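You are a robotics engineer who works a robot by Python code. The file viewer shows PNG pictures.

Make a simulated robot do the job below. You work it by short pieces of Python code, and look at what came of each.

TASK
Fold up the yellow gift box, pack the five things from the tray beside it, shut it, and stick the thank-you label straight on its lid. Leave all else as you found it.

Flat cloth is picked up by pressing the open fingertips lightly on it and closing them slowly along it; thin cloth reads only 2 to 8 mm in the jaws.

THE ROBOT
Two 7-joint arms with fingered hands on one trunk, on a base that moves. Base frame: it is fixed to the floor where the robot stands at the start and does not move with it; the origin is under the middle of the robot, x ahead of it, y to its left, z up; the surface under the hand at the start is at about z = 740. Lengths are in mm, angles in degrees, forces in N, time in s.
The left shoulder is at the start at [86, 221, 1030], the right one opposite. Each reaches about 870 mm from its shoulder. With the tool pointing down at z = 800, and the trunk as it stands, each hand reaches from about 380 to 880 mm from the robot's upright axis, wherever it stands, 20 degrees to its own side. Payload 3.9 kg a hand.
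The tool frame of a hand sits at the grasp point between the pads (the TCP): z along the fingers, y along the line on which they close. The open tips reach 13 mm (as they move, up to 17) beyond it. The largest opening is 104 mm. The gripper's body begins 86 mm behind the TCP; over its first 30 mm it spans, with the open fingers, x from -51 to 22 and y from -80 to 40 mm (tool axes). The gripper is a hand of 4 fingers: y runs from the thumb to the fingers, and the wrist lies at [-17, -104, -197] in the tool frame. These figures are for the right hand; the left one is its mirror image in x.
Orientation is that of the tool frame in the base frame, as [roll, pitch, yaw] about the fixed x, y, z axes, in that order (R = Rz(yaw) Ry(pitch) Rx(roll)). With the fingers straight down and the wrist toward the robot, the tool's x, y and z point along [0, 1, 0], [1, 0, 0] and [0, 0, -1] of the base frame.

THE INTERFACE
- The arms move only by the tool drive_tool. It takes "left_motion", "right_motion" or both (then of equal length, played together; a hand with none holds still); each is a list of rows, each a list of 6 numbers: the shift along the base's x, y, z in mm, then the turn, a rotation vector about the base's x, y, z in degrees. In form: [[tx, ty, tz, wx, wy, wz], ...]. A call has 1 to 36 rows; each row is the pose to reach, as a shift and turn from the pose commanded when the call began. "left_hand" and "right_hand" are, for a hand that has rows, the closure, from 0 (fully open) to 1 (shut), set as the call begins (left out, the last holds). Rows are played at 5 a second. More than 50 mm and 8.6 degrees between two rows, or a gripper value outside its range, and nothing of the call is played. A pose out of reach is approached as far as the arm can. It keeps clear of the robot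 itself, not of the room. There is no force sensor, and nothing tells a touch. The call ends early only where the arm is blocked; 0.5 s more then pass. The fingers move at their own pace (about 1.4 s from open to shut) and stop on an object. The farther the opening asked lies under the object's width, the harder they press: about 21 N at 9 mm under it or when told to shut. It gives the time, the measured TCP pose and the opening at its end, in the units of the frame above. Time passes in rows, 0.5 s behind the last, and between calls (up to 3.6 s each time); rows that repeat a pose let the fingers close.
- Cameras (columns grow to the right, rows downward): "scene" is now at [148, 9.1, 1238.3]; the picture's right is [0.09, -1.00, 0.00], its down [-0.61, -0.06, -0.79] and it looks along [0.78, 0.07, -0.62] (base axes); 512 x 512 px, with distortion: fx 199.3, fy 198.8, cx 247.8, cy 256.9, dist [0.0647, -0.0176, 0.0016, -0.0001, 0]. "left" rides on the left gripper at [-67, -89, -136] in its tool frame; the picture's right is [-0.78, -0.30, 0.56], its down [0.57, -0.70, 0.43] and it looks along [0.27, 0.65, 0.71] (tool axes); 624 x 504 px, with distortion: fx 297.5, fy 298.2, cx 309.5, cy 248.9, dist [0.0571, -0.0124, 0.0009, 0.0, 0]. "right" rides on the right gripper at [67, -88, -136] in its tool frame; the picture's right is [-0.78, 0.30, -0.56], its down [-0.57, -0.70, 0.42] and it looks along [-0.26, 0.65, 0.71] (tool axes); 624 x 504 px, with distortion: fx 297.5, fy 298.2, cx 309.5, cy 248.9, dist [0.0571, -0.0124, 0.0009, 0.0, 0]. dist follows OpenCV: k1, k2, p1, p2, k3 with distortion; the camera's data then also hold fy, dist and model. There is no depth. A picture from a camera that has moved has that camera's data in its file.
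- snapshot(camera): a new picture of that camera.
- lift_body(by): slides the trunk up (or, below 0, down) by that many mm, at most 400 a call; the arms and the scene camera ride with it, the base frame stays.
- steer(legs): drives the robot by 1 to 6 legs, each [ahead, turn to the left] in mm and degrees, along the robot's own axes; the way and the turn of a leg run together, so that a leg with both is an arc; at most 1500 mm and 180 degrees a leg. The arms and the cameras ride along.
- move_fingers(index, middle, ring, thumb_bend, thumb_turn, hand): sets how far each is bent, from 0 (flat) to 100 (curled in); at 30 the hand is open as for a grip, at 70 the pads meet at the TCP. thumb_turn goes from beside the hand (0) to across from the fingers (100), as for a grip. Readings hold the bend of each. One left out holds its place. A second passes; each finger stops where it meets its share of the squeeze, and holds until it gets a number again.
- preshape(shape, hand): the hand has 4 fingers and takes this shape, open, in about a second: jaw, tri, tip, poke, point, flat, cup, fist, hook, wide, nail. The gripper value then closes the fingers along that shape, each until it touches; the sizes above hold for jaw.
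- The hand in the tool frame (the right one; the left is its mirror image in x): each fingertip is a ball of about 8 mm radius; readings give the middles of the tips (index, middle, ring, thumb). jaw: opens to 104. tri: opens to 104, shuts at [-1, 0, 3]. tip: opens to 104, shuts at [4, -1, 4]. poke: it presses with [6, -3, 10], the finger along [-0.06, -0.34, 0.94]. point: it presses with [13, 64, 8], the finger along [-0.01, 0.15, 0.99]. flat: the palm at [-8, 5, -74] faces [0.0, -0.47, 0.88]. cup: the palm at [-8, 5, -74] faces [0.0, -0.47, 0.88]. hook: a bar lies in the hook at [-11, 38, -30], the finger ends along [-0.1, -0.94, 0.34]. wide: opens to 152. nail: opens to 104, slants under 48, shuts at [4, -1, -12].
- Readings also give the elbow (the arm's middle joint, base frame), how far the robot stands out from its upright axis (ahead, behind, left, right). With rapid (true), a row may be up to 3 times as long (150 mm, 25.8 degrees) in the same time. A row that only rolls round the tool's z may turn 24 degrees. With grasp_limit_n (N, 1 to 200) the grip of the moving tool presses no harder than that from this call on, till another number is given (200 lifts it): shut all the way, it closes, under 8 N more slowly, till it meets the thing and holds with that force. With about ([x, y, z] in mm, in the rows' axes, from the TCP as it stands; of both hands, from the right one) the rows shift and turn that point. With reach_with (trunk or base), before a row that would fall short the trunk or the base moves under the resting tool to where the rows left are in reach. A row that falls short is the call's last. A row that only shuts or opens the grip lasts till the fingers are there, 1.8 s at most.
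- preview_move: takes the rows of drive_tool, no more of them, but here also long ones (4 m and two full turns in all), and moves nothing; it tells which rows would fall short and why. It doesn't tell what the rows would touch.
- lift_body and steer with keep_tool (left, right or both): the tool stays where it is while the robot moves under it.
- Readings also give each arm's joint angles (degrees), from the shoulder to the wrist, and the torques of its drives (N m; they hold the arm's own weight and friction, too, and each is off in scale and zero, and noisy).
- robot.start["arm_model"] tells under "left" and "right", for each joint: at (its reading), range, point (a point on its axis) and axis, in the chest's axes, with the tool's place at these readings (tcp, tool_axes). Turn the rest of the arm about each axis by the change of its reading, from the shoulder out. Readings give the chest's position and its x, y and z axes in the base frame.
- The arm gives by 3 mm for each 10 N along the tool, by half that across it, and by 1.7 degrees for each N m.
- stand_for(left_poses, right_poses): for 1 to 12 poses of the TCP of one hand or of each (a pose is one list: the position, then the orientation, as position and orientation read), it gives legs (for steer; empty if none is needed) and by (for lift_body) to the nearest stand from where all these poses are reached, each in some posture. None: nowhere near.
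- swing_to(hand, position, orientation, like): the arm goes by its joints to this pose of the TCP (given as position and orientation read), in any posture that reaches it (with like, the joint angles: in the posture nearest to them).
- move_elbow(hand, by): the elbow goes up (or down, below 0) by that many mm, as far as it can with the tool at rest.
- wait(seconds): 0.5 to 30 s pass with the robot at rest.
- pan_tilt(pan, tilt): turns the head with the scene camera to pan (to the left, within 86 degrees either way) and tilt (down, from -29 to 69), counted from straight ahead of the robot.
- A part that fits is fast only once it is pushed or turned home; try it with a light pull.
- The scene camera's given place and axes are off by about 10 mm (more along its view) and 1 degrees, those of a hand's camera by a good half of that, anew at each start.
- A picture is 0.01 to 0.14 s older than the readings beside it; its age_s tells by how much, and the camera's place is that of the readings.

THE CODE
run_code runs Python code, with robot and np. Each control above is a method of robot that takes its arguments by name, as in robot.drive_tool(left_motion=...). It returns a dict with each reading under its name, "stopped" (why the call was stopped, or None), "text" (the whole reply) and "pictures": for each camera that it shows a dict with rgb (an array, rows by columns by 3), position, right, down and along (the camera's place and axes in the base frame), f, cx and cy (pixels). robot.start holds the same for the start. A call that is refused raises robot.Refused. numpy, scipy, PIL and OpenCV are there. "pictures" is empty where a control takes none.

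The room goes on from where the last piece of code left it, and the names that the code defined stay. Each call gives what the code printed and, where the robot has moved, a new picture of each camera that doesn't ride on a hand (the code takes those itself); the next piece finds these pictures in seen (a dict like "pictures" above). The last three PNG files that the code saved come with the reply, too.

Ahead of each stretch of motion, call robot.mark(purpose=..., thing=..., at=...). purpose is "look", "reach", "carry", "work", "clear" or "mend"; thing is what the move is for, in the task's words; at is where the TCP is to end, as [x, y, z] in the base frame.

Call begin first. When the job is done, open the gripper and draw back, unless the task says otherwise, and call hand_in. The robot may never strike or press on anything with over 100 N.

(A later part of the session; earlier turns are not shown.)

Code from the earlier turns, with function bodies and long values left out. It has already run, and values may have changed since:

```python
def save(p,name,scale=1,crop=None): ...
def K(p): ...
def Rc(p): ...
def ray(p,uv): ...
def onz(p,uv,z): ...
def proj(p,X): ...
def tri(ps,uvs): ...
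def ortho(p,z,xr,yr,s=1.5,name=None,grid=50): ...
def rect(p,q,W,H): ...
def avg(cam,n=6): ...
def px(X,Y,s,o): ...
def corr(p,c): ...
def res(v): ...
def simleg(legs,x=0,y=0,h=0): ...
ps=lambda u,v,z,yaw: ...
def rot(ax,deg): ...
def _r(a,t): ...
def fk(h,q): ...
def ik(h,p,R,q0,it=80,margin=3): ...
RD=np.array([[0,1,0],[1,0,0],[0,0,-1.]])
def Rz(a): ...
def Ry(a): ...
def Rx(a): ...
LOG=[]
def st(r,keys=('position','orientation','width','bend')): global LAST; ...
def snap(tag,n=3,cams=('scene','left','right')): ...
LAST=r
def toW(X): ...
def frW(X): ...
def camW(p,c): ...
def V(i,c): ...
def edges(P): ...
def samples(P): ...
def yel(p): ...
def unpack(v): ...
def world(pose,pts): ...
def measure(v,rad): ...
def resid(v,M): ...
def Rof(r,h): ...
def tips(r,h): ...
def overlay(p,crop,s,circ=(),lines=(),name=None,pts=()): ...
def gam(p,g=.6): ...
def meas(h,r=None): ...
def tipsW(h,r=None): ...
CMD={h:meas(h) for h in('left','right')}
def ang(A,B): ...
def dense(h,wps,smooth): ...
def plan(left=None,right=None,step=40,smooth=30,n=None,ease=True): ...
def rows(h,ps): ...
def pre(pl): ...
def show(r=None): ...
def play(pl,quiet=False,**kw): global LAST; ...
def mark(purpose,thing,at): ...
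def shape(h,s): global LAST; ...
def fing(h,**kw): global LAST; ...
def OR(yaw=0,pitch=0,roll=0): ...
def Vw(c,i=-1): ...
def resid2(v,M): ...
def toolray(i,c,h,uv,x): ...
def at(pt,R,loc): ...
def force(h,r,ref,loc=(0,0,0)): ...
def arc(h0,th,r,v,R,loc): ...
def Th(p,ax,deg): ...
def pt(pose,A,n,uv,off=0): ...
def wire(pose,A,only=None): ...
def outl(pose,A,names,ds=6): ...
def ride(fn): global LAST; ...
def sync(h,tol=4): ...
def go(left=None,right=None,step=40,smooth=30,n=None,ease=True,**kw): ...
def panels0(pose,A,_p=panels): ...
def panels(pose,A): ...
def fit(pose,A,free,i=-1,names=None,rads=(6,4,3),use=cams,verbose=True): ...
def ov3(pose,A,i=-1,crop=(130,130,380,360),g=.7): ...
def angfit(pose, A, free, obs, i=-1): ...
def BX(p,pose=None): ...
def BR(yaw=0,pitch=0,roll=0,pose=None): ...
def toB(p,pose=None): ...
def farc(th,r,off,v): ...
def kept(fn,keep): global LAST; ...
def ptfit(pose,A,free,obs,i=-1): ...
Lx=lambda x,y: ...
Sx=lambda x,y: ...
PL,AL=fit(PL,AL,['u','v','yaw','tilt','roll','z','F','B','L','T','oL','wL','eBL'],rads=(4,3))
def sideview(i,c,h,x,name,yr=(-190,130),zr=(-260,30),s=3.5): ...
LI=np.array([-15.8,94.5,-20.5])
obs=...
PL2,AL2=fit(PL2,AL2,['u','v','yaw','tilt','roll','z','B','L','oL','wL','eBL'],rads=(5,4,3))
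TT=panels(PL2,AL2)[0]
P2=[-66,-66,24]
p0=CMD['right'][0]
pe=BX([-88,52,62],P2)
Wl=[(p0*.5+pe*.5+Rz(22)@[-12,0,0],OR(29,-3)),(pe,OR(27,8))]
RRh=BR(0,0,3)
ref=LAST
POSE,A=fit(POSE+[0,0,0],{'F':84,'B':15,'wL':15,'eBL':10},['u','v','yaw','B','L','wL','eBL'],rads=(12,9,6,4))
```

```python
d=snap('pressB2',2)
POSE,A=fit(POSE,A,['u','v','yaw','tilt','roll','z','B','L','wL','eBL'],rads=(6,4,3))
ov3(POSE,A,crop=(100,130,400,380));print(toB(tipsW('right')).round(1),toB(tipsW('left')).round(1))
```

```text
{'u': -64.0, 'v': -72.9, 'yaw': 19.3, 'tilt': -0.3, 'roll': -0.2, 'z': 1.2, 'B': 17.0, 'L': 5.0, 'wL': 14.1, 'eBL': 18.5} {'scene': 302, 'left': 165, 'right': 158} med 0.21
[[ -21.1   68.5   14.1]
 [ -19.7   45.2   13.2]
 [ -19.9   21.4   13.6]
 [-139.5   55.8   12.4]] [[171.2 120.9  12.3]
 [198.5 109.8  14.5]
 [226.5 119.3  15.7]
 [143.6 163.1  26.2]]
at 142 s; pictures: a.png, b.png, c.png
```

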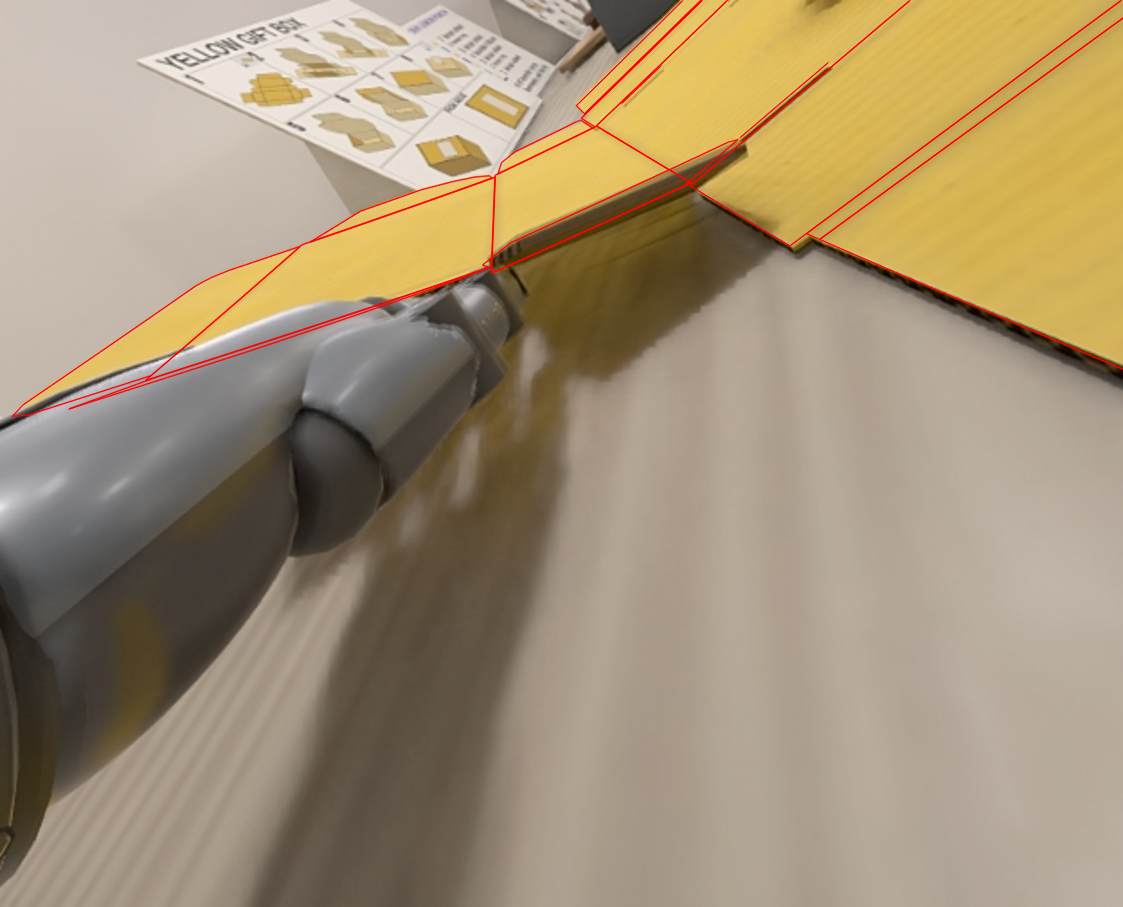

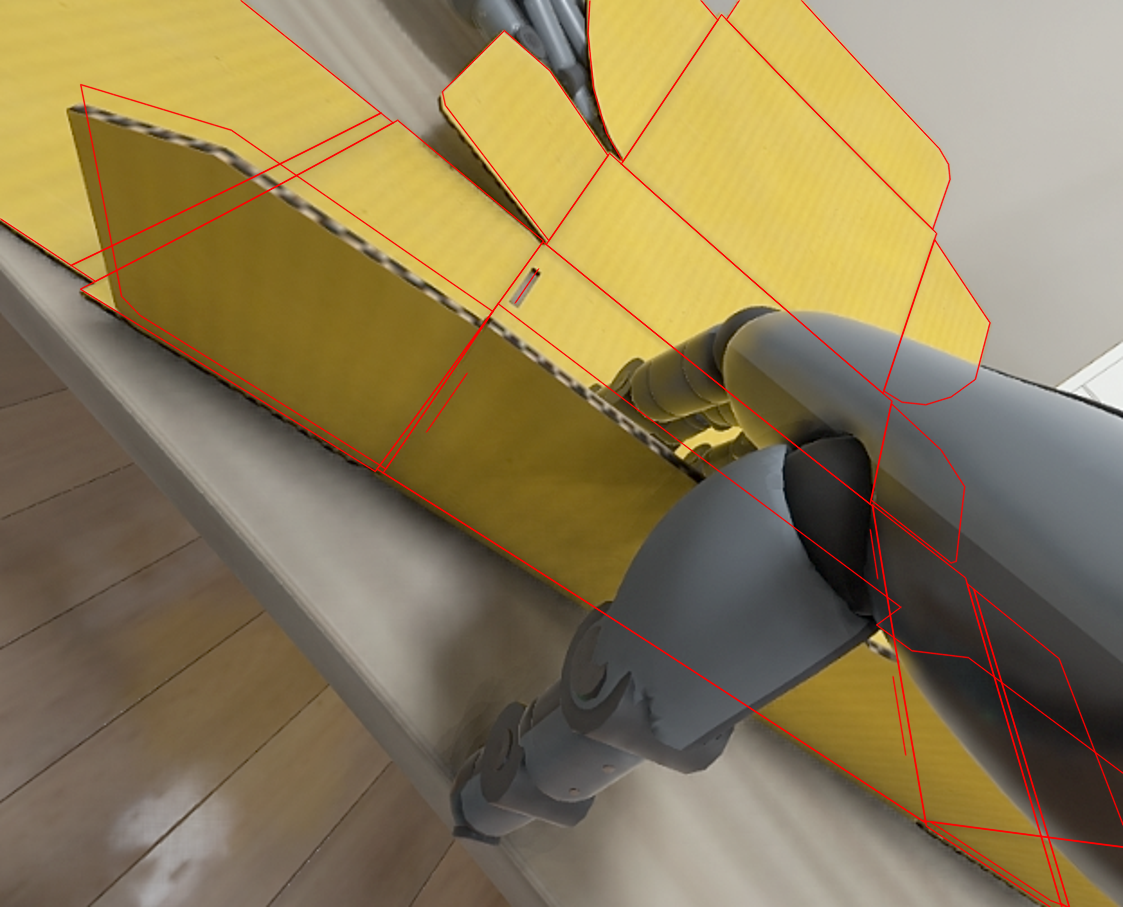

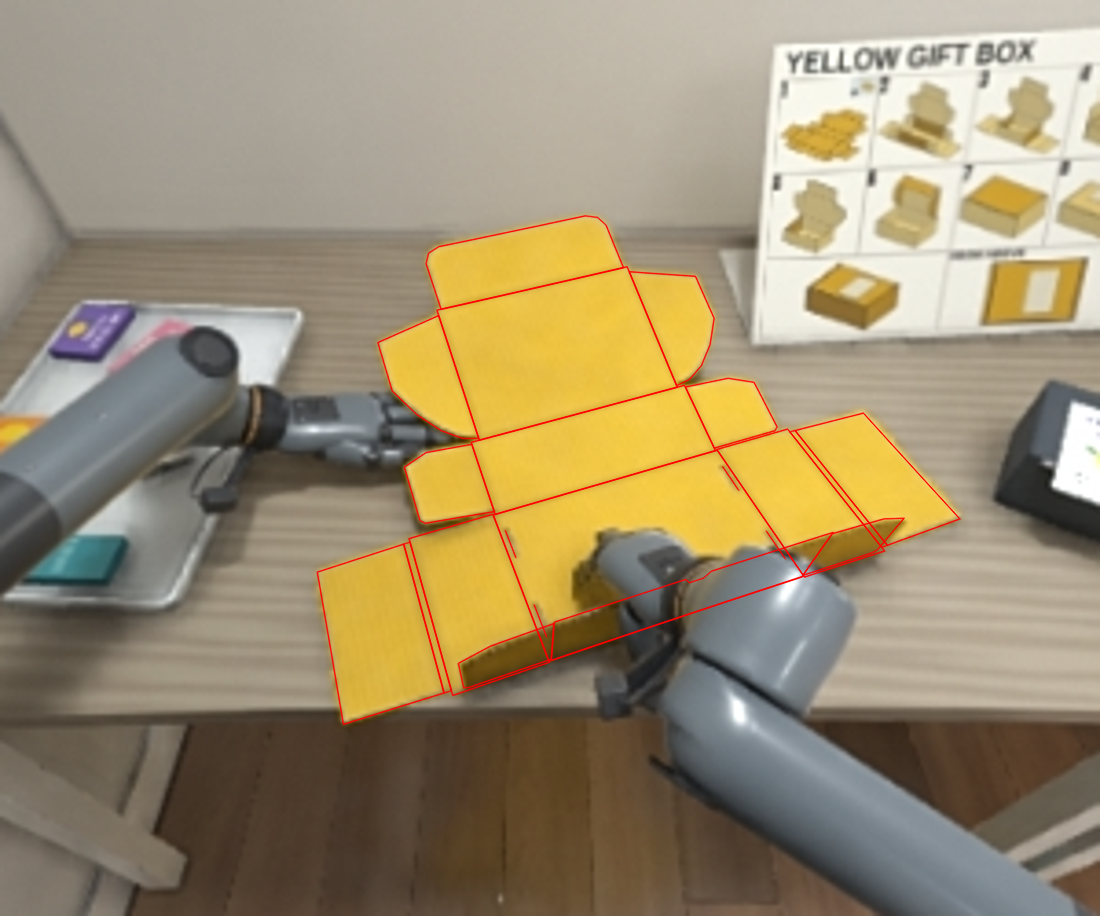

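```python
def chain(pts,k=4):
    o=[]
    for a,b in zip(pts[:-1],pts[1:]): o+=list(np.linspace(a,b,k,endpoint=False))
    return o+[np.array(pts[-1],float)]
FLAT=np.array(chain([(-11,29,-78,11),(-13.5,63.5,-47.5,9.5),(-15,81.5,-31.5,8.5),(-15.8,94.5,-20.5,8)])+chain([(11,31,-80,11),(11,68,-47,9.5),(10.8,102.5,-18,8)])+chain([(33,29,-79,11),(35,63,-48,9.5),(37.3,92.5,-21,8)])
 +chain([(-8,-27,-97,15),(-33,4,-75,14),(-44,32,-57,11),(-46,53,-45.8,9)])+chain([(0,-50,-115,15),(-8,25,-84,13)])+chain([(30,-50,-115,15),(33,25,-84,13)])+[(17,-58,-137,33),(17,-104,-197,48),(-67,-89,-136,24)])
POSE=POSE[:3]
def backpose(th,r,v,al,sg,roll=0,verbose=True):
    t=np.radians(th);e=np.array([np.cos(t),0,np.sin(t)]);n=np.array([np.sin(t),0,-np.cos(t)])  # n: out of the wall's back
    R=Rz(-90-al)@Ry(-(42-sg))@RD@rot([0,.74,.67],roll);h=np.array([79.5,0,1.])
    p=h+r*e+[0,v,0]-R@LI;Sx_=FLAT[:,:3]@R.T+p-h;rr=Sx_@e;dd=Sx_@n-FLAT[:,3]-1;vv=Sx_[:,1]
    on=(vv<np.where(rr<80,118,110))&(rr>0);k=np.argmin(np.where(on,dd,1e9));sh=-dd[k];p=p+sh*n;dd=dd+sh
    ear=(~on)&(rr<84)&(vv<192+FLAT[:,3]*.5);wing=(~on)&(rr>84)&(vv<np.interp(rr,[82,85,97,118,147,203,228],[110,126,145,164,181,181,110])+FLAT[:,3]*.5)
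    ea=np.degrees(np.arctan2(-dd[ear],np.maximum(vv[ear]-118,5))).max() if ear.any() else -99;wa=np.degrees(np.arctan2(-dd[wing],np.maximum(vv[wing]-110,5))).max() if wing.any() else -99
    Z=(FLAT[:,:3]@R.T+p)[:,2]-FLAT[:,3]
    if verbose:print(f"th {th} contact#{k} r={rr[k]:.0f} v={vv[k]:.0f} shift {sh:.0f} ear {ea:.0f} wing {wa:.0f} minz {Z[:-1].min():.0f} camz {Z[-1]:.0f} idx {(p+R@LI).round()}")
    return (BX(p),Rz(POSE[2])@R)
PATHB=[(24,108,108,2,22),(34,115,90,6,17),(46,115,70,12,10),(60,108,55,20,8),(75,100,48,24,10),(90,94,45,24,14),(105,88,45,23,20),(120,80,48,21,27),(132,74,50,20,32),(140,72,50,20,34)]
WB=[backpose(*a) for a in PATHB]
print(pre(plan(left=WB,step=22,smooth=8)))
```

```text
th 24 contact#12 r=108 v=108 shift 9 ear -99 wing 24 minz 28 camz 58 idx [182. 108.  37.]
th 34 contact#8 r=120 v=106 shift 12 ear -99 wing 28 minz 47 camz 59 idx [181.  90.  56.]
th 46 contact#12 r=115 v=70 shift 9 ear -99 wing 47 minz 62 camz 54 idx [166.  70.  77.]
th 60 contact#12 r=108 v=55 shift 9 ear -99 wing 64 minz 68 camz 59 idx [141.  55.  90.]
th 75 contact#43 r=97 v=105 shift 17 ear -99 wing -31 minz 77 camz 70 idx [122.  48.  93.]
th 90 contact#43 r=97 v=102 shift 18 ear -99 wing -37 minz 87 camz 87 idx [97. 45. 95.]
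th 105 contact#43 r=98 v=101 shift 17 ear -99 wing -38 minz 82 camz 105 idx [73. 45. 90.]
th 120 contact#43 r=98 v=102 shift 13 ear -59 wing -36 minz 68 camz 117 idx [51. 48. 77.]
th 132 contact#12 r=74 v=50 shift 9 ear -50 wing -40 minz 53 camz 120 idx [37. 50. 62.]
th 140 contact#12 r=72 v=50 shift 9 ear -52 wing -46 minz 45 camz 119 idx [30. 50. 54.]
left hand would fall short: row 8, 9, 10 (row 8: the arm is stretched; short by 5.0 mm and 2.0 degrees; another posture of the arm reaches the last pose; with reach_with the robot looks for a place from which the rows are in reach)
left fingertips at the last pose, as now bent (base frame): [[445.0, 231.0, 795.0], [474.0, 222.0, 796.0], [500.0, 234.0, 799.0], [419.0, 267.0, 817.0]]
at 144 s; pictures: scene
```

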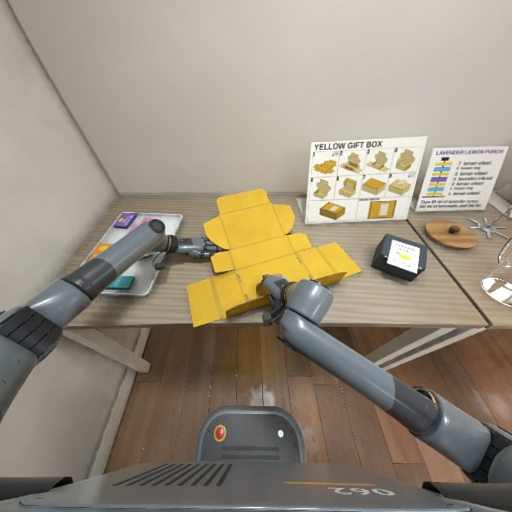

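```python
def backpose(th,r,v,al,sg,allow=10,verbose=True):
    t=np.radians(th);e=np.array([np.cos(t),0,np.sin(t)]);n=np.array([np.sin(t),0,-np.cos(t)])
    R=Rz(-90-al)@Ry(-(42-sg))@RD;h=np.array([79.5,0,1.])
    p=h+r*e+[0,v,0]-R@LI;Sx_=FLAT[:,:3]@R.T+p-h;rr=Sx_@e;vv=Sx_[:,1];dd=Sx_@n-FLAT[:,3]-1+np.maximum(vv-114,0)*np.tan(np.radians(allow))
    on=(vv<np.where(rr<84,192,181)+FLAT[:,3]*.5)&(rr>0);k=np.argmin(np.where(on,dd,1e9));sh=-dd[k];p=p+sh*n
    Z=(FLAT[:,:3]@R.T+p)[:,2]-FLAT[:,3]
    if verbose:print(f"th {th} contact#{k} r={rr[k]:.0f} v={vv[k]:.0f} shift {sh:.0f} minz {Z[:-1].min():.0f} camz {Z[-1]:.0f} idx {(p+R@LI).round()}")
    return (BX(p),Rz(POSE[2])@R)
PATHB=[(24,108,112,1,22,18),(34,118,90,2,17,18),(46,120,55,4,11,15),(60,115,25,7,9,10),(75,108,12,10,10,5),(90,100,10,12,12,0),(105,92,12,14,17,0),(120,82,22,16,25,0),(131,75,36,17,31,0),(140,72,42,18,34,0)]
WB=[backpose(*a) for a in PATHB]
print(pre(plan(left=WB,step=22,smooth=8)))
```

```text
th 24 contact#43 r=85 v=160 shift 16 minz 22 camz 52 idx [185. 112.  31.]
th 34 contact#43 r=97 v=139 shift 22 minz 40 camz 52 idx [190.  90.  49.]
th 46 contact#43 r=102 v=106 shift 29 minz 53 camz 47 idx [184.  55.  67.]
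th 60 contact#43 r=102 v=77 shift 30 minz 67 camz 58 idx [163.  25.  86.]
th 75 contact#43 r=102 v=65 shift 30 minz 82 camz 74 idx [137.  12.  97.]
th 90 contact#43 r=101 v=64 shift 29 minz 89 camz 85 idx [109.  10. 101.]
th 105 contact#43 r=102 v=66 shift 26 minz 88 camz 100 idx [80. 12. 96.]
th 120 contact#43 r=100 v=76 shift 18 minz 73 camz 114 idx [54. 22. 81.]
th 131 contact#43 r=98 v=88 shift 11 minz 56 camz 119 idx [38. 36. 65.]
th 140 contact#12 r=72 v=42 shift 9 minz 45 camz 119 idx [30. 42. 54.]
every row is in reach
left fingertips at the last pose, as now bent (base frame): [[449.0, 224.0, 796.0], [477.0, 216.0, 796.0], [504.0, 229.0, 799.0], [422.0, 259.0, 816.0]]
at 147 s; pictures: scene
```

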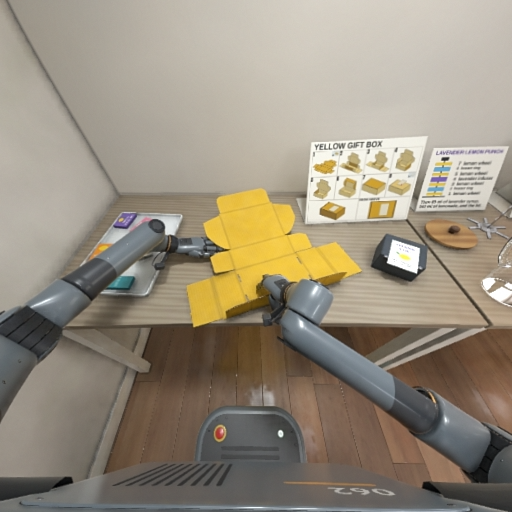

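```python
def lpose(p,al,sg): return at(BX(p),BR(-90-al,42-sg),LI)
mark('work','yellow gift box',lpose([186,98,78],2,14)[0])
go(left=[lpose([183,116,32],0,22),lpose([188,106,55],0,17),lpose([186,98,78],2,14)],right=[(BX([-80,52,2.5]),RRh)],step=15,smooth=8)
fing('left',thumb_turn=100,thumb_bend=100);show();print(LAST['left_fingertips'])
d=snap('B40',2)
POSE,A=fit(POSE,{'F':83,'B':38,'L':5,'wL':15},['u','v','yaw','B','L','wL'],rads=(12,9,6,4))
ov3(POSE,A,crop=(100,130,400,380))
```

```text
t=149.3 stop=None
 left: p=[ 71.7 156.8  17.1] err=[-0.5  0.4  1.6] [ 0.1 -0.3  0.4] w=95.6 bend=[0.0, 0.0, 0.0, 34.0, 0.0] elbow=[-309.  370.  232.]
    tips=[[77.0, 84.3, 87.3], [107.8, 79.5, 85.5], [131.4, 97.0, 83.2], [35.5, 117.9, 84.1]]
    q=[41.4, 36.6, -30.4, 60.2, 112.2, -59.6, -77.5] tq=[27.28, 4.67, 8.1, 7.76, 0.97, 0.33, 0.53]
 right: p=[-153.6  -48.2   12.5] err=[ 3.1  2.1 10. ] [ 0.3 -2.1  0. ] w=96.7 bend=[30.0, 30.0, 30.0, 35.0, 98.0] elbow=[-485. -361.  138.]
    tips=[[-102.4, -17.1, 12.3], [-93.4, -38.1, 11.5], [-85.7, -61.1, 11.9], [-209.9, -68.4, 9.4]]
    q=[5.1, 36.2, -46.6, 127.7, 5.6, -69.6, 41.5] tq=[0.74, 2.95, 0.67, 1.24, 1.45, -1.39, 0.06]
t=150.6 stop=None
 left: p=[ 72.  156.4  17.3] err=[-0.1  0.1  1.8] [0.  0.  0.6] w=43.3 bend=[0.0, 0.0, 0.0, 72.0, 10.0] elbow=[-308.  373.  229.]
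    tips=[[78.0, 82.6, 85.2], [107.6, 80.1, 84.9], [132.3, 97.0, 83.2], [34.1, 118.2, 78.8]]
    q=[41.5, 36.6, -30.4, 60.1, 112.2, -59.6, -77.2] tq=[25.06, 5.0, 7.04, 7.42, 0.68, -0.11, 0.4]
 right: p=[-153.3  -48.3   12.2] err=[3.4 2.  9.7] [ 0.5 -1.9  0. ] w=96.9 bend=[30.0, 30.0, 30.0, 35.0, 98.0] elbow=[-485. -359.  138.]
    tips=[[-102.2, -17.3, 11.9], [-92.4, -38.8, 10.0], [-85.4, -61.2, 11.4], [-209.6, -68.6, 9.2]]
    q=[5.2, 36.2, -46.6, 127.7, 5.7, -69.6, 41.5] tq=[0.73, 3.05, 0.34, 1.76, 1.47, -1.5, 0.01]
[[-17.1, 95.5, -26.1], [10.3, 105.5, -20.4], [39.0, 97.2, -22.9], [-47.9, 50.6, -42.7]]
{'u': -60.4, 'v': -77.1, 'yaw': 16.1, 'B': 47.0, 'L': -0.7, 'wL': 9.0} {'scene': 307, 'left': 140, 'right': 67} med 0.31
at 154 s; pictures: scene, a.png, b.png, c.png
```

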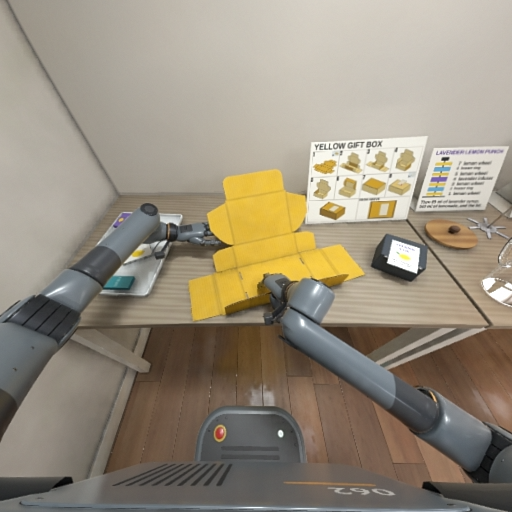

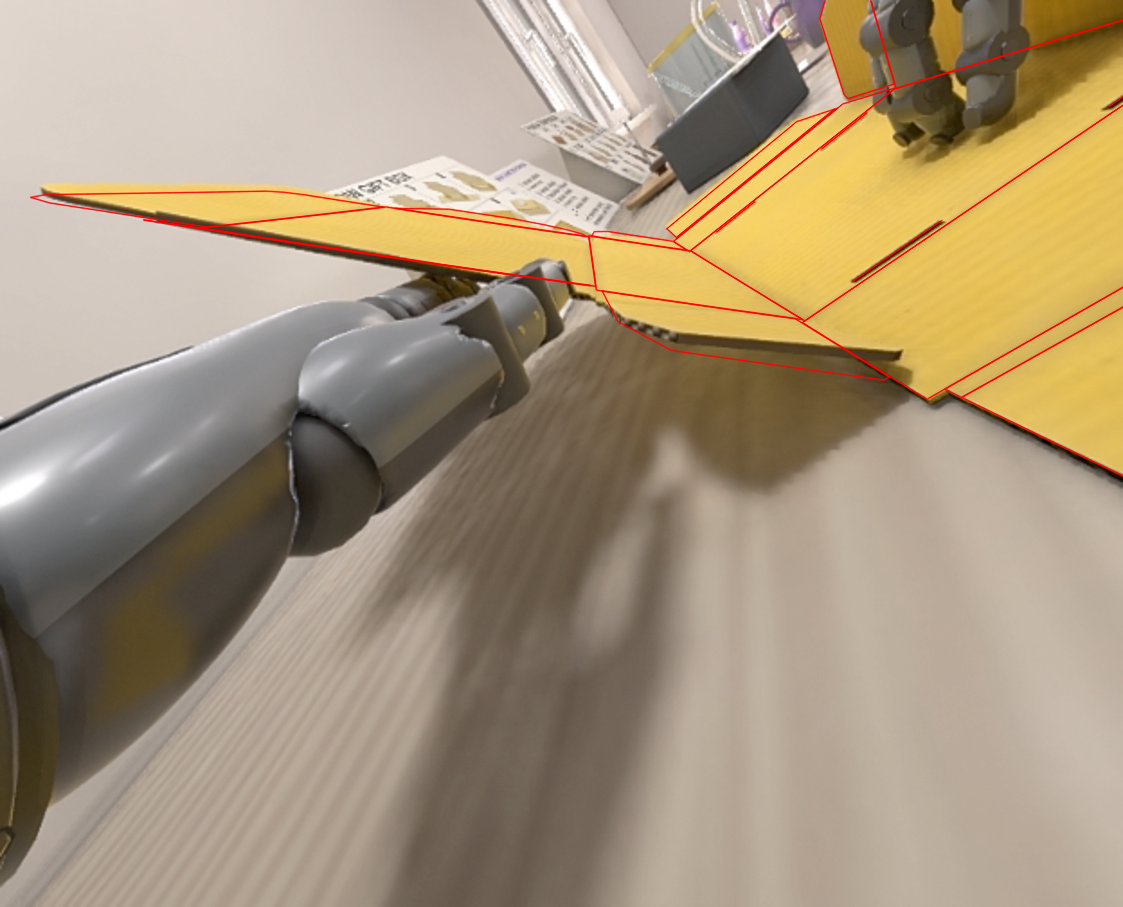

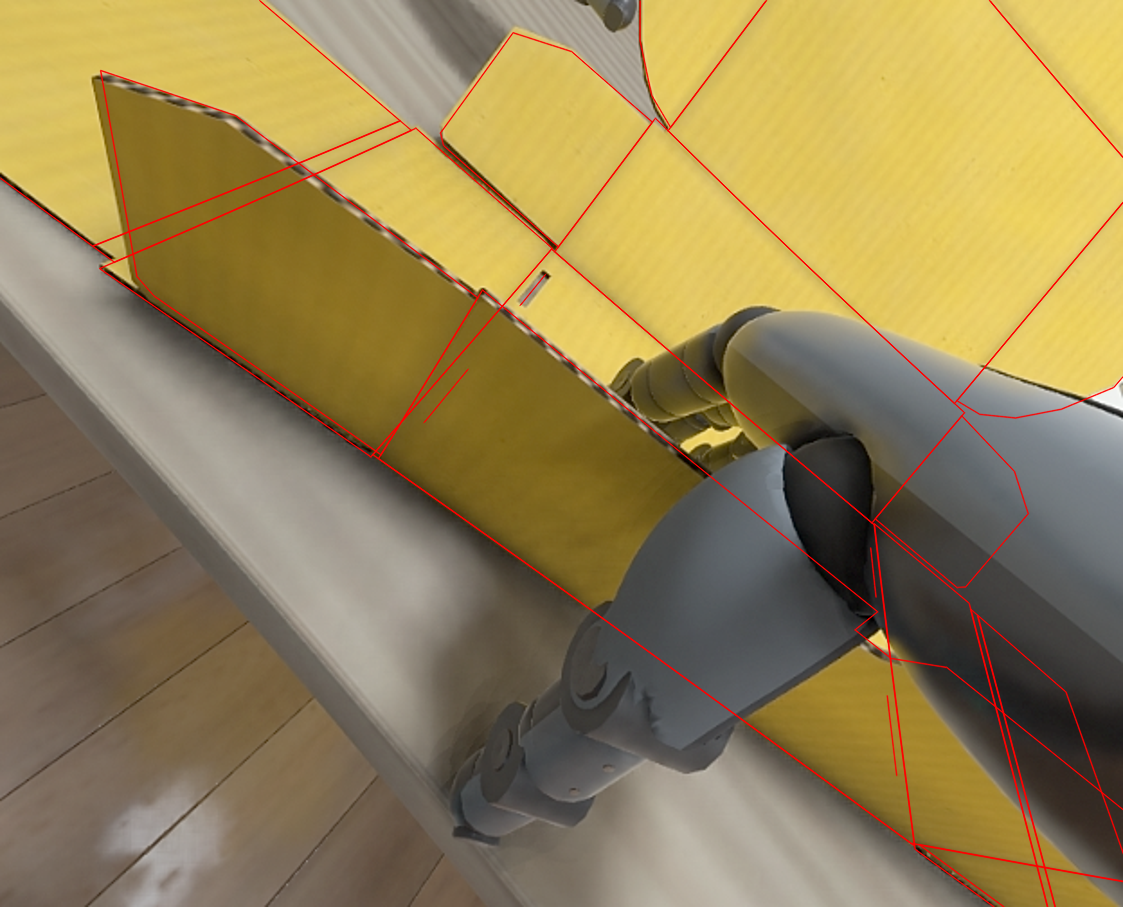

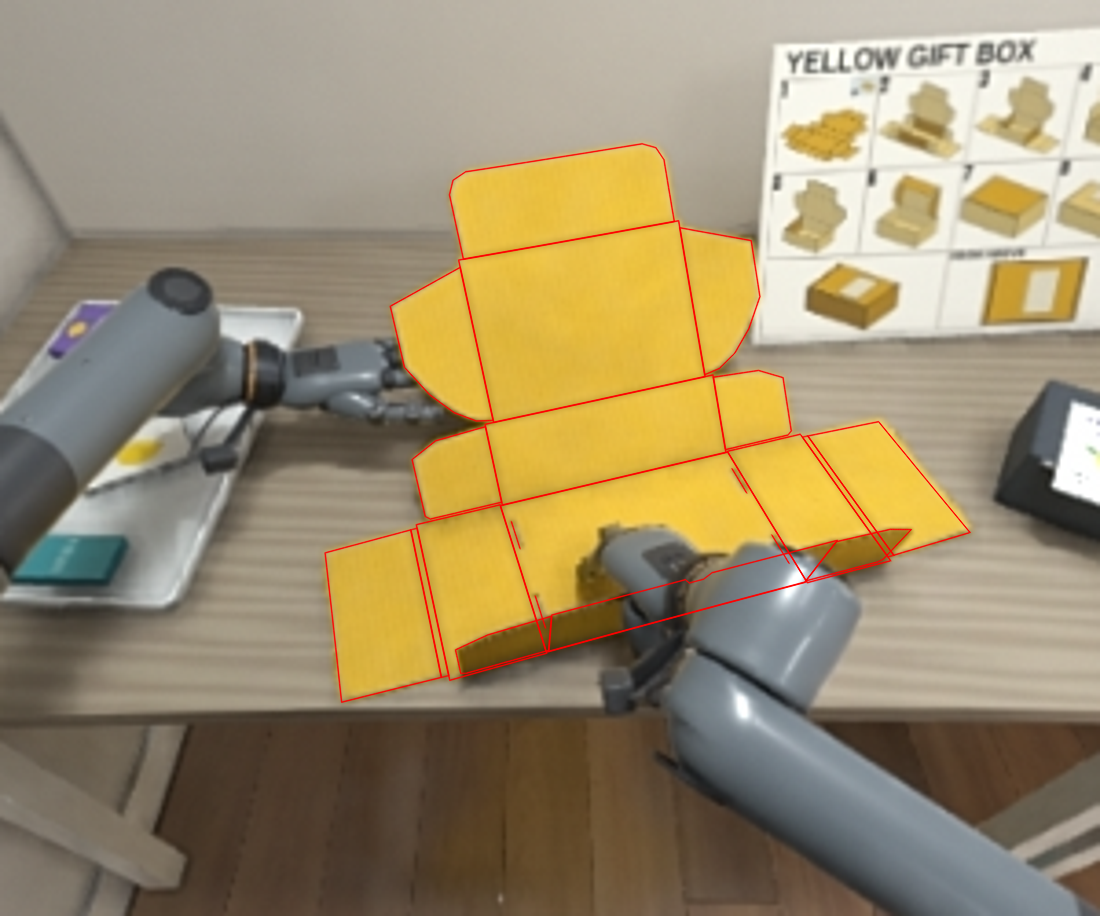

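```python
mark('mend','yellow gift box',CMD['left'][0])
fing('left',thumb_turn=70,thumb_bend=60);print(LAST['left_fingertips'],LAST['left_bend'],tipsW('left').round())
if LAST['left_bend'][4]>40:
    fing('left',thumb_turn=100,thumb_bend=100);print(LAST['left_fingertips'],LAST['left_bend'],tipsW('left').round())
d=snap('B45',2)
POSE,A=fit(POSE,A,['u','v','yaw','B','L','wL','eBL'],rads=(6,4))
ov3(POSE,A,crop=(100,130,400,380))
```

```text
[[-17.1, 95.5, -26.1], [10.3, 105.5, -20.4], [39.0, 97.2, -22.9], [-57.1, 22.1, -27.7]] [0.0, 0.0, 0.0, 85.0, 36.0] [[ 77.  82.  89.]
 [107.  80.  88.]
 [132.  97.  86.]
 [ 19. 132.  55.]]
{'u': -65.1, 'v': -78.7, 'yaw': 17.1, 'B': 43.9, 'L': 4.7, 'wL': 8.9, 'eBL': -1.9} {'scene': 308, 'left': 207, 'right': 93} med 0.36
at 159 s; pictures: scene, a.png, b.png, c.png
```

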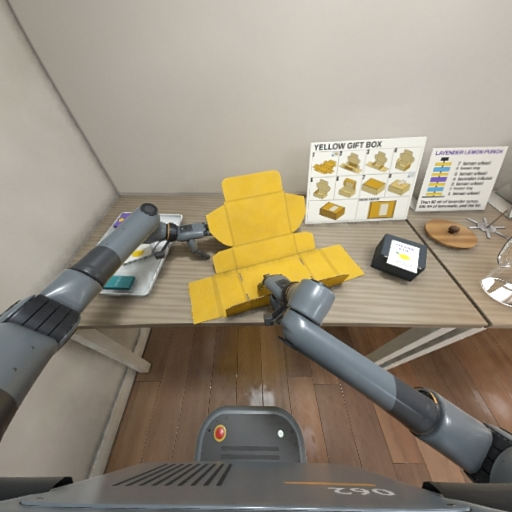

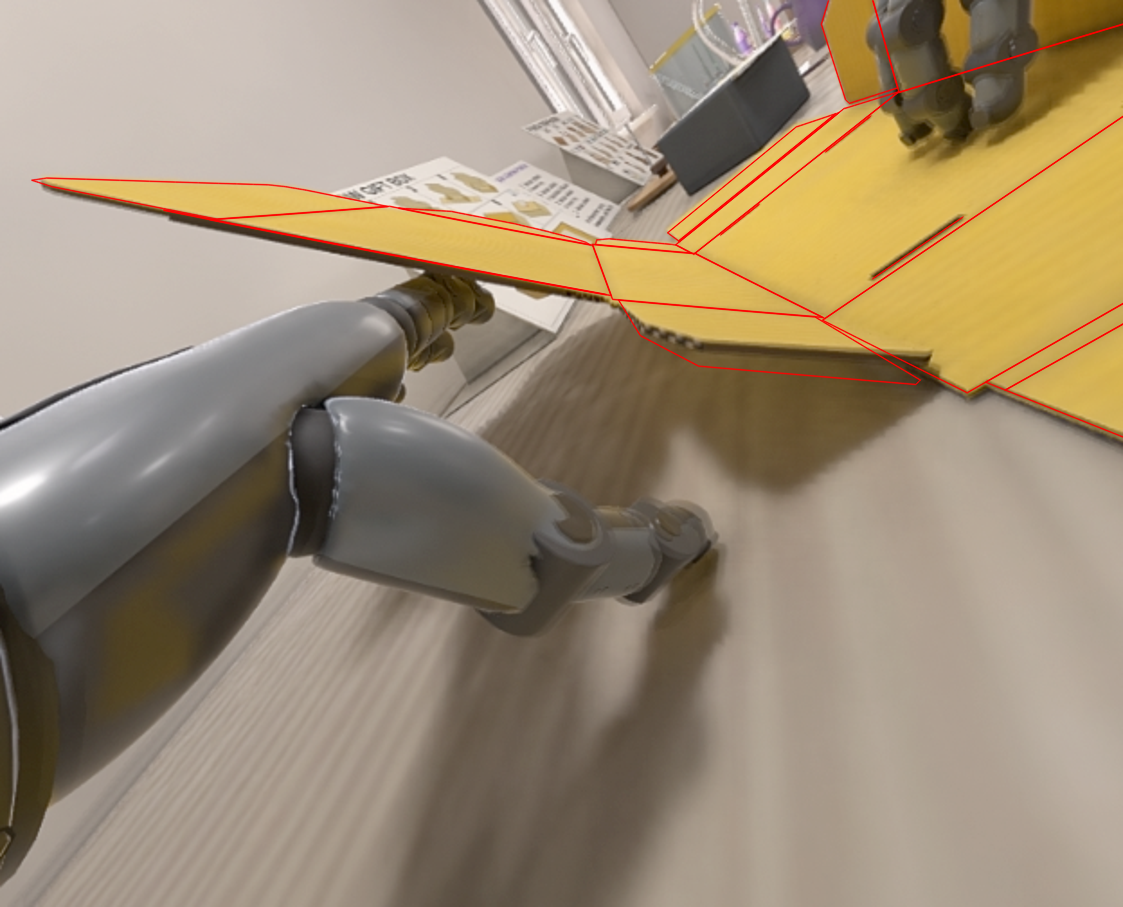

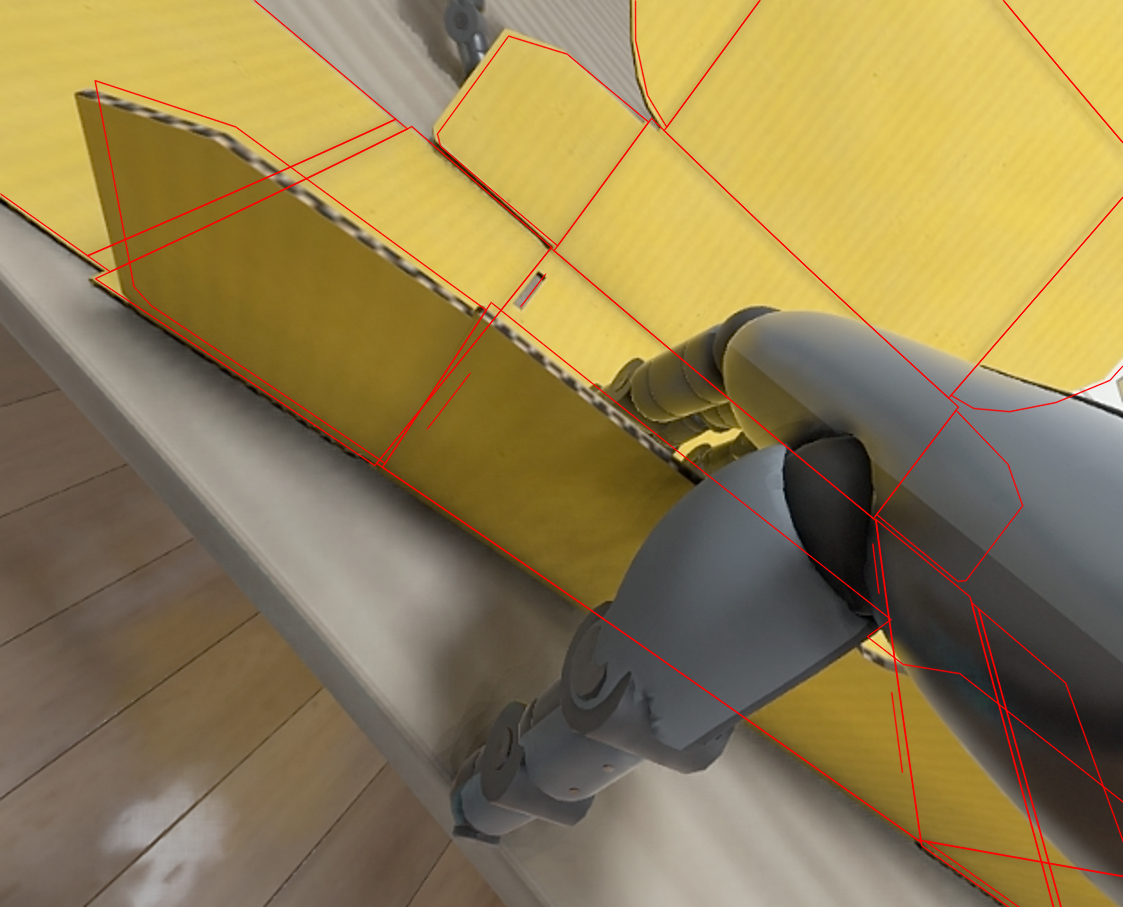

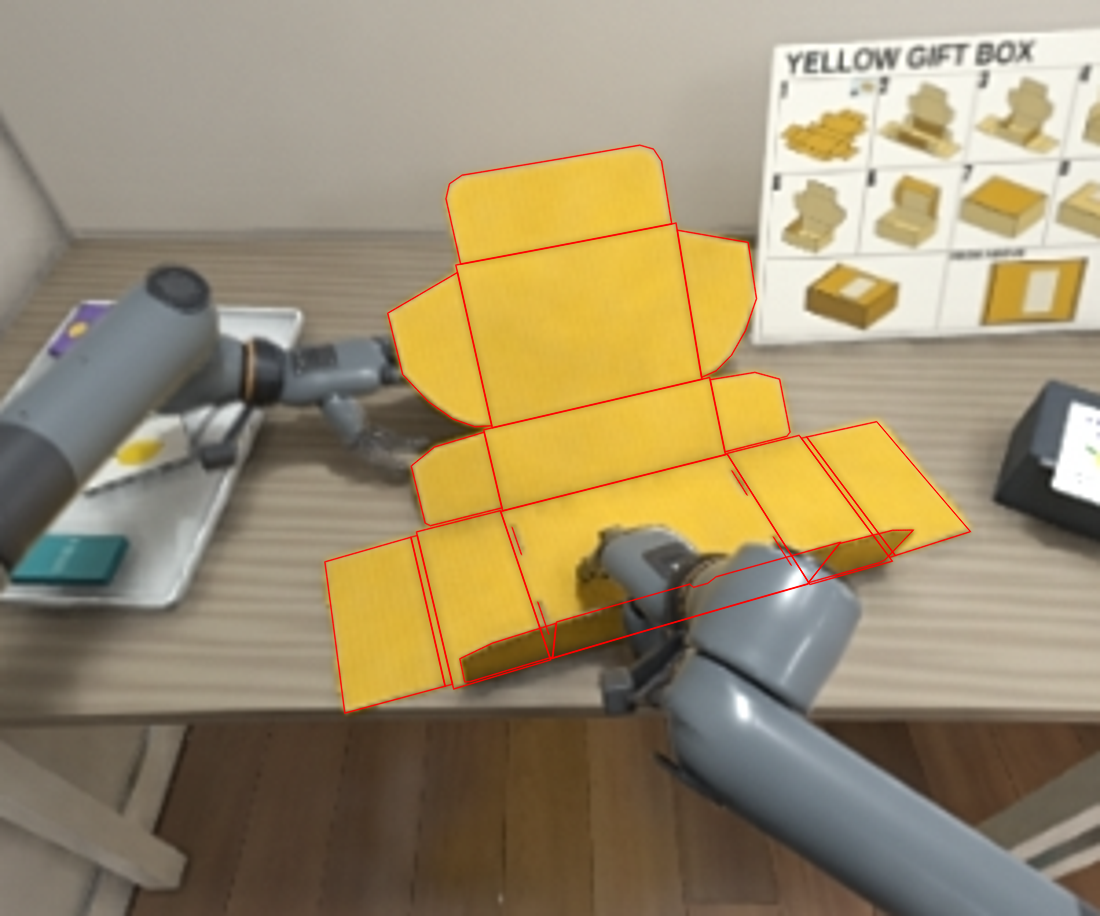

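```python
fing('left',thumb_turn=100,thumb_bend=100);print(LAST['left_fingertips'],LAST['left_bend'],tipsW('left').round())
LAST=robot.wait(seconds=1.0);print(LAST['left_fingertips'],LAST['left_bend'],tipsW('left').round());show()
d=snap('B45b',1)
POSE,A=fit(POSE,A,['u','v','yaw','B','L','wL'],rads=(6,4))
ov3(POSE,A,crop=(100,130,400,380));print(toB(tipsW('right')).round(1),toB(tipsW('left')).round(1))
```

```text
[[-16.9, 97.1, -27.0], [10.3, 105.5, -20.4], [39.0, 97.2, -22.9], [-8.1, 2.5, -8.8]] [0.0, 0.0, 0.0, 63.0, 98.0] [[ 77.  82.  88.]
 [106.  80.  86.]
 [131.  97.  84.]
 [ 62. 156.  27.]]
[[-16.9, 97.1, -27.0], [10.3, 105.5, -20.4], [39.0, 97.2, -22.9], [-3.2, 4.4, -8.8]] [0.0, 0.0, 0.0, 63.0, 100.0] [[ 77.  82.  88.]
 [106.  80.  86.]
 [131.  97.  84.]
 [ 67. 156.  28.]]
t=163.8 stop=None
 left: p=[ 70.4 156.5  18. ] err=[-1.7  0.2  2.5] [-0.1 -0.   0.6] w=80.4 bend=[0.0, 0.0, 0.0, 63.0, 100.0] elbow=[-311.  373.  232.]
    tips=[[76.8, 81.9, 87.6], [105.9, 80.3, 85.7], [130.6, 97.2, 84.0], [67.3, 155.8, 27.9]]
    q=[41.5, 36.6, -30.3, 60.0, 112.3, -59.6, -77.1] tq=[23.46, 5.26, 6.31, 7.09, 0.51, -0.35, 0.29]
 right: p=[-158.1  -48.1   13.4] err=[-1.3  2.2 10.9] [ 0.3 -1.8 -0. ] w=96.8 bend=[30.0, 30.0, 30.0, 35.0, 98.0] elbow=[-488. -356.  140.]
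    tips=[[-106.8, -17.1, 12.9], [-97.1, -38.4, 10.5], [-90.1, -61.1, 12.4], [-214.4, -68.3, 10.6]]
    q=[4.9, 36.3, -46.7, 128.0, 5.5, -69.9, 41.6] tq=[2.74, 2.76, 2.29, 1.05, 0.63, -0.5, 0.02]
{'u': -65.0, 'v': -79.0, 'yaw': 17.2, 'B': 42.9, 'L': 5.3, 'wL': 8.7} {'scene': 313, 'left': 226, 'right': 52} med 0.27
[[ -21.7   71.4   12.9]
 [ -18.7   48.2   10.5]
 [ -18.7   24.5   12.4]
 [-139.6   54.4   10.6]] [[183.1 111.7  87.6]
 [210.4 101.5  85.7]
 [239.  110.4  84. ]
 [195.9 185.1  27.9]]
at 166 s; pictures: scene, a.png, b.png, c.png
```

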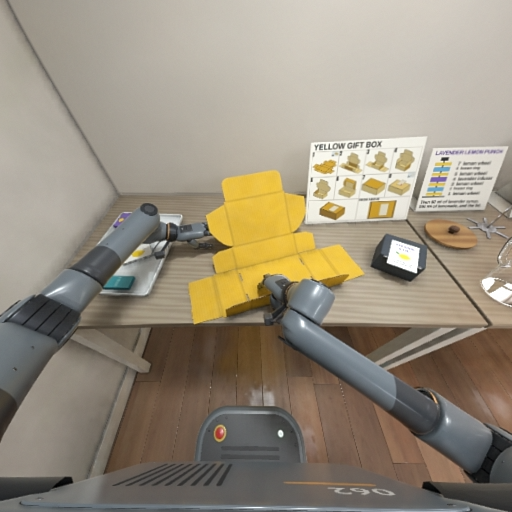

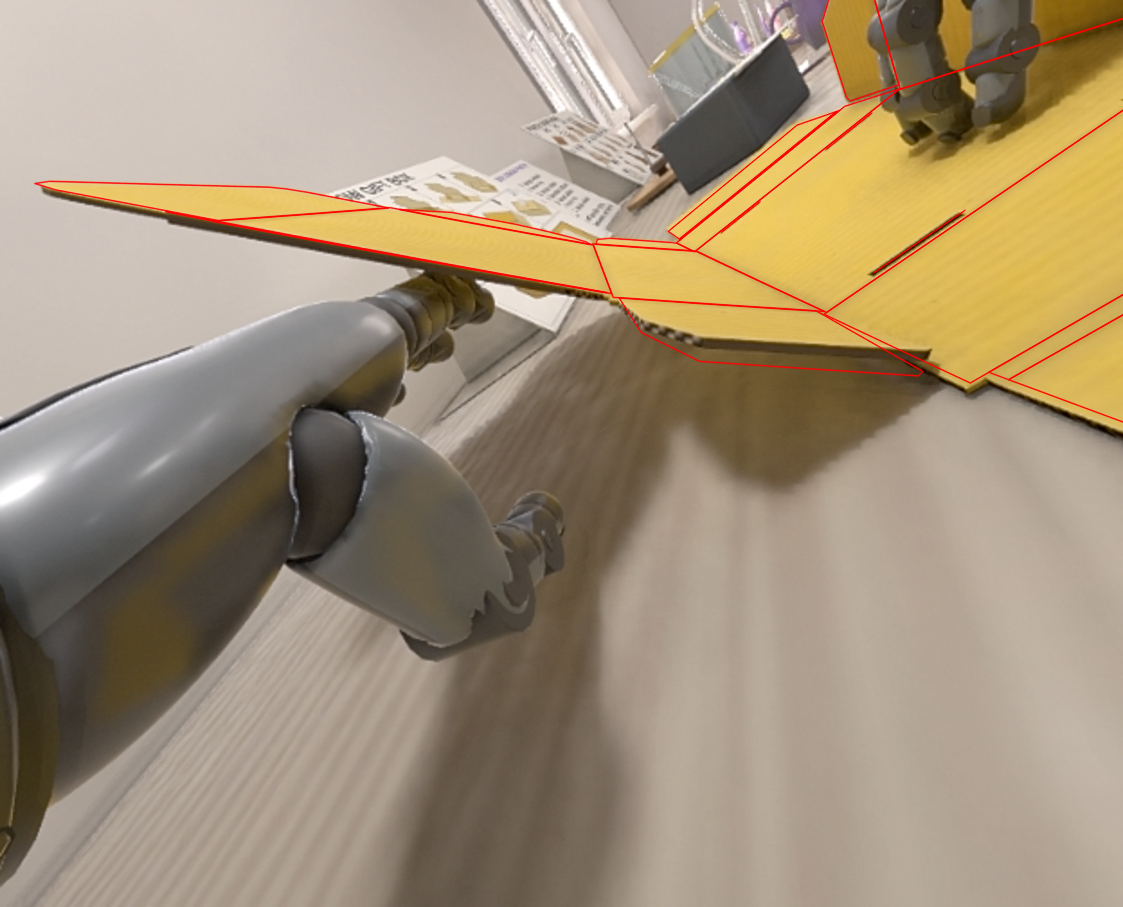

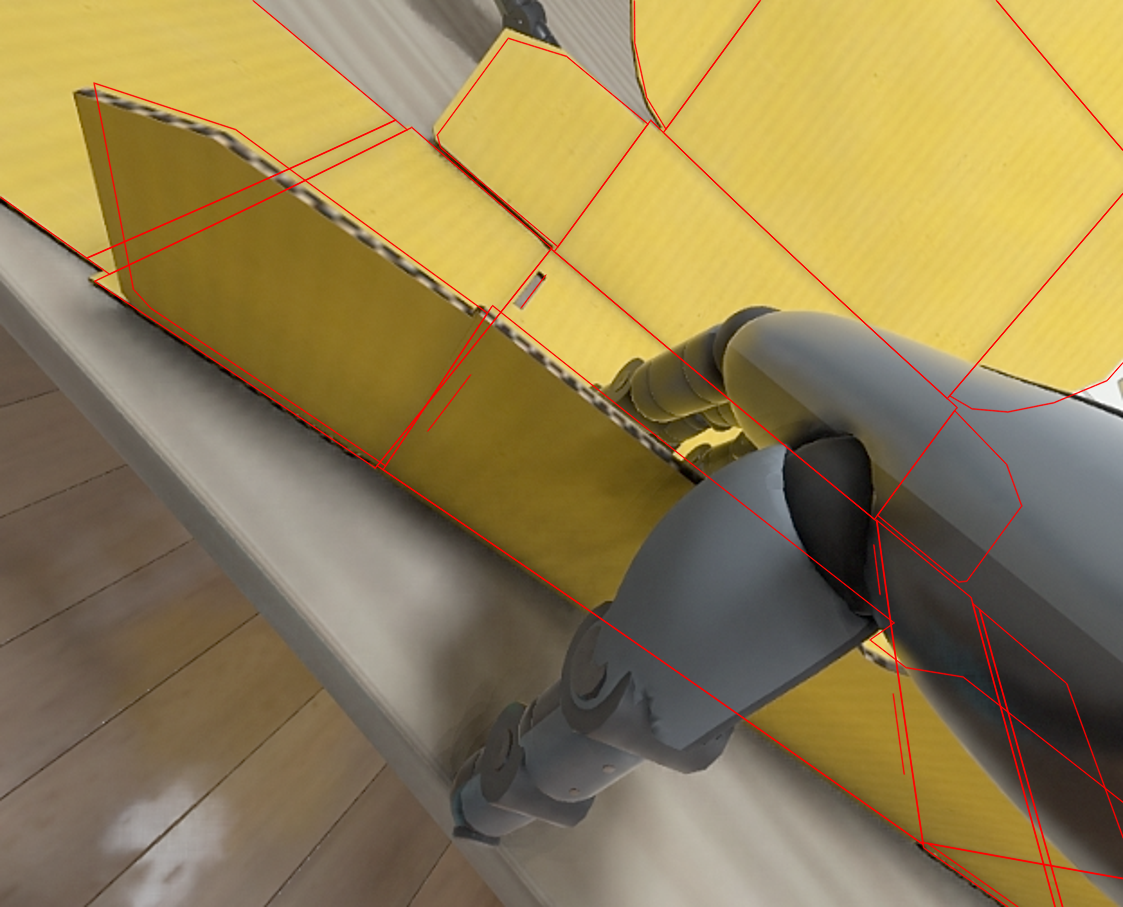

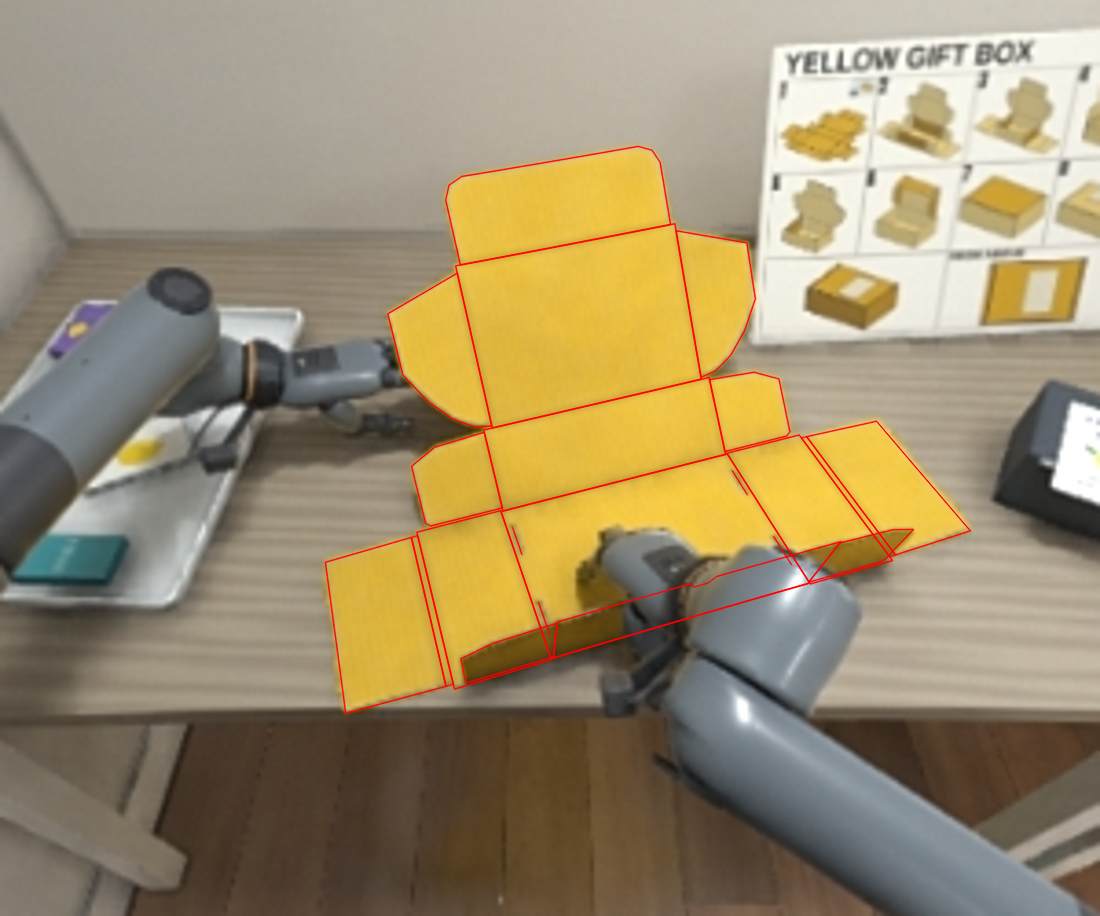

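```python
import inspect
print(POSE, A)
show()
print(len(LOG))
```

```text
[-64.96369196934565, -78.95948299877873, 17.222960393772453, 0, 0, 0] {'F': 83, 'B': 42.896842486803365, 'L': 5.331091355521492, 'wL': 8.684589551898796, 'eBL': -1.8773144801722665}
t=163.8 stop=None
 left: p=[ 70.4 156.5  18. ] err=[-1.7  0.2  2.5] [-0.1 -0.   0.6] w=80.4 bend=[0.0, 0.0, 0.0, 63.0, 100.0] elbow=[-311.  373.  232.]
    tips=[[76.8, 81.9, 87.6], [105.9, 80.3, 85.7], [130.6, 97.2, 84.0], [67.3, 155.8, 27.9]]
    q=[41.5, 36.6, -30.3, 60.0, 112.3, -59.6, -77.1] tq=[23.46, 5.26, 6.31, 7.09, 0.51, -0.35, 0.29]
 right: p=[-158.1  -48.1   13.4] err=[-1.3  2.2 10.9] [ 0.3 -1.8 -0. ] w=96.8 bend=[30.0, 30.0, 30.0, 35.0, 98.0] elbow=[-488. -356.  140.]
    tips=[[-106.8, -17.1, 12.9], [-97.1, -38.4, 10.5], [-90.1, -61.1, 12.4], [-214.4, -68.3, 10.6]]
    q=[4.9, 36.3, -46.7, 128.0, 5.5, -69.9, 41.6] tq=[2.74, 2.76, 2.29, 1.05, 0.63, -0.5, 0.02]
38
at 166 s; pictures: none, as the robot has not moved
```

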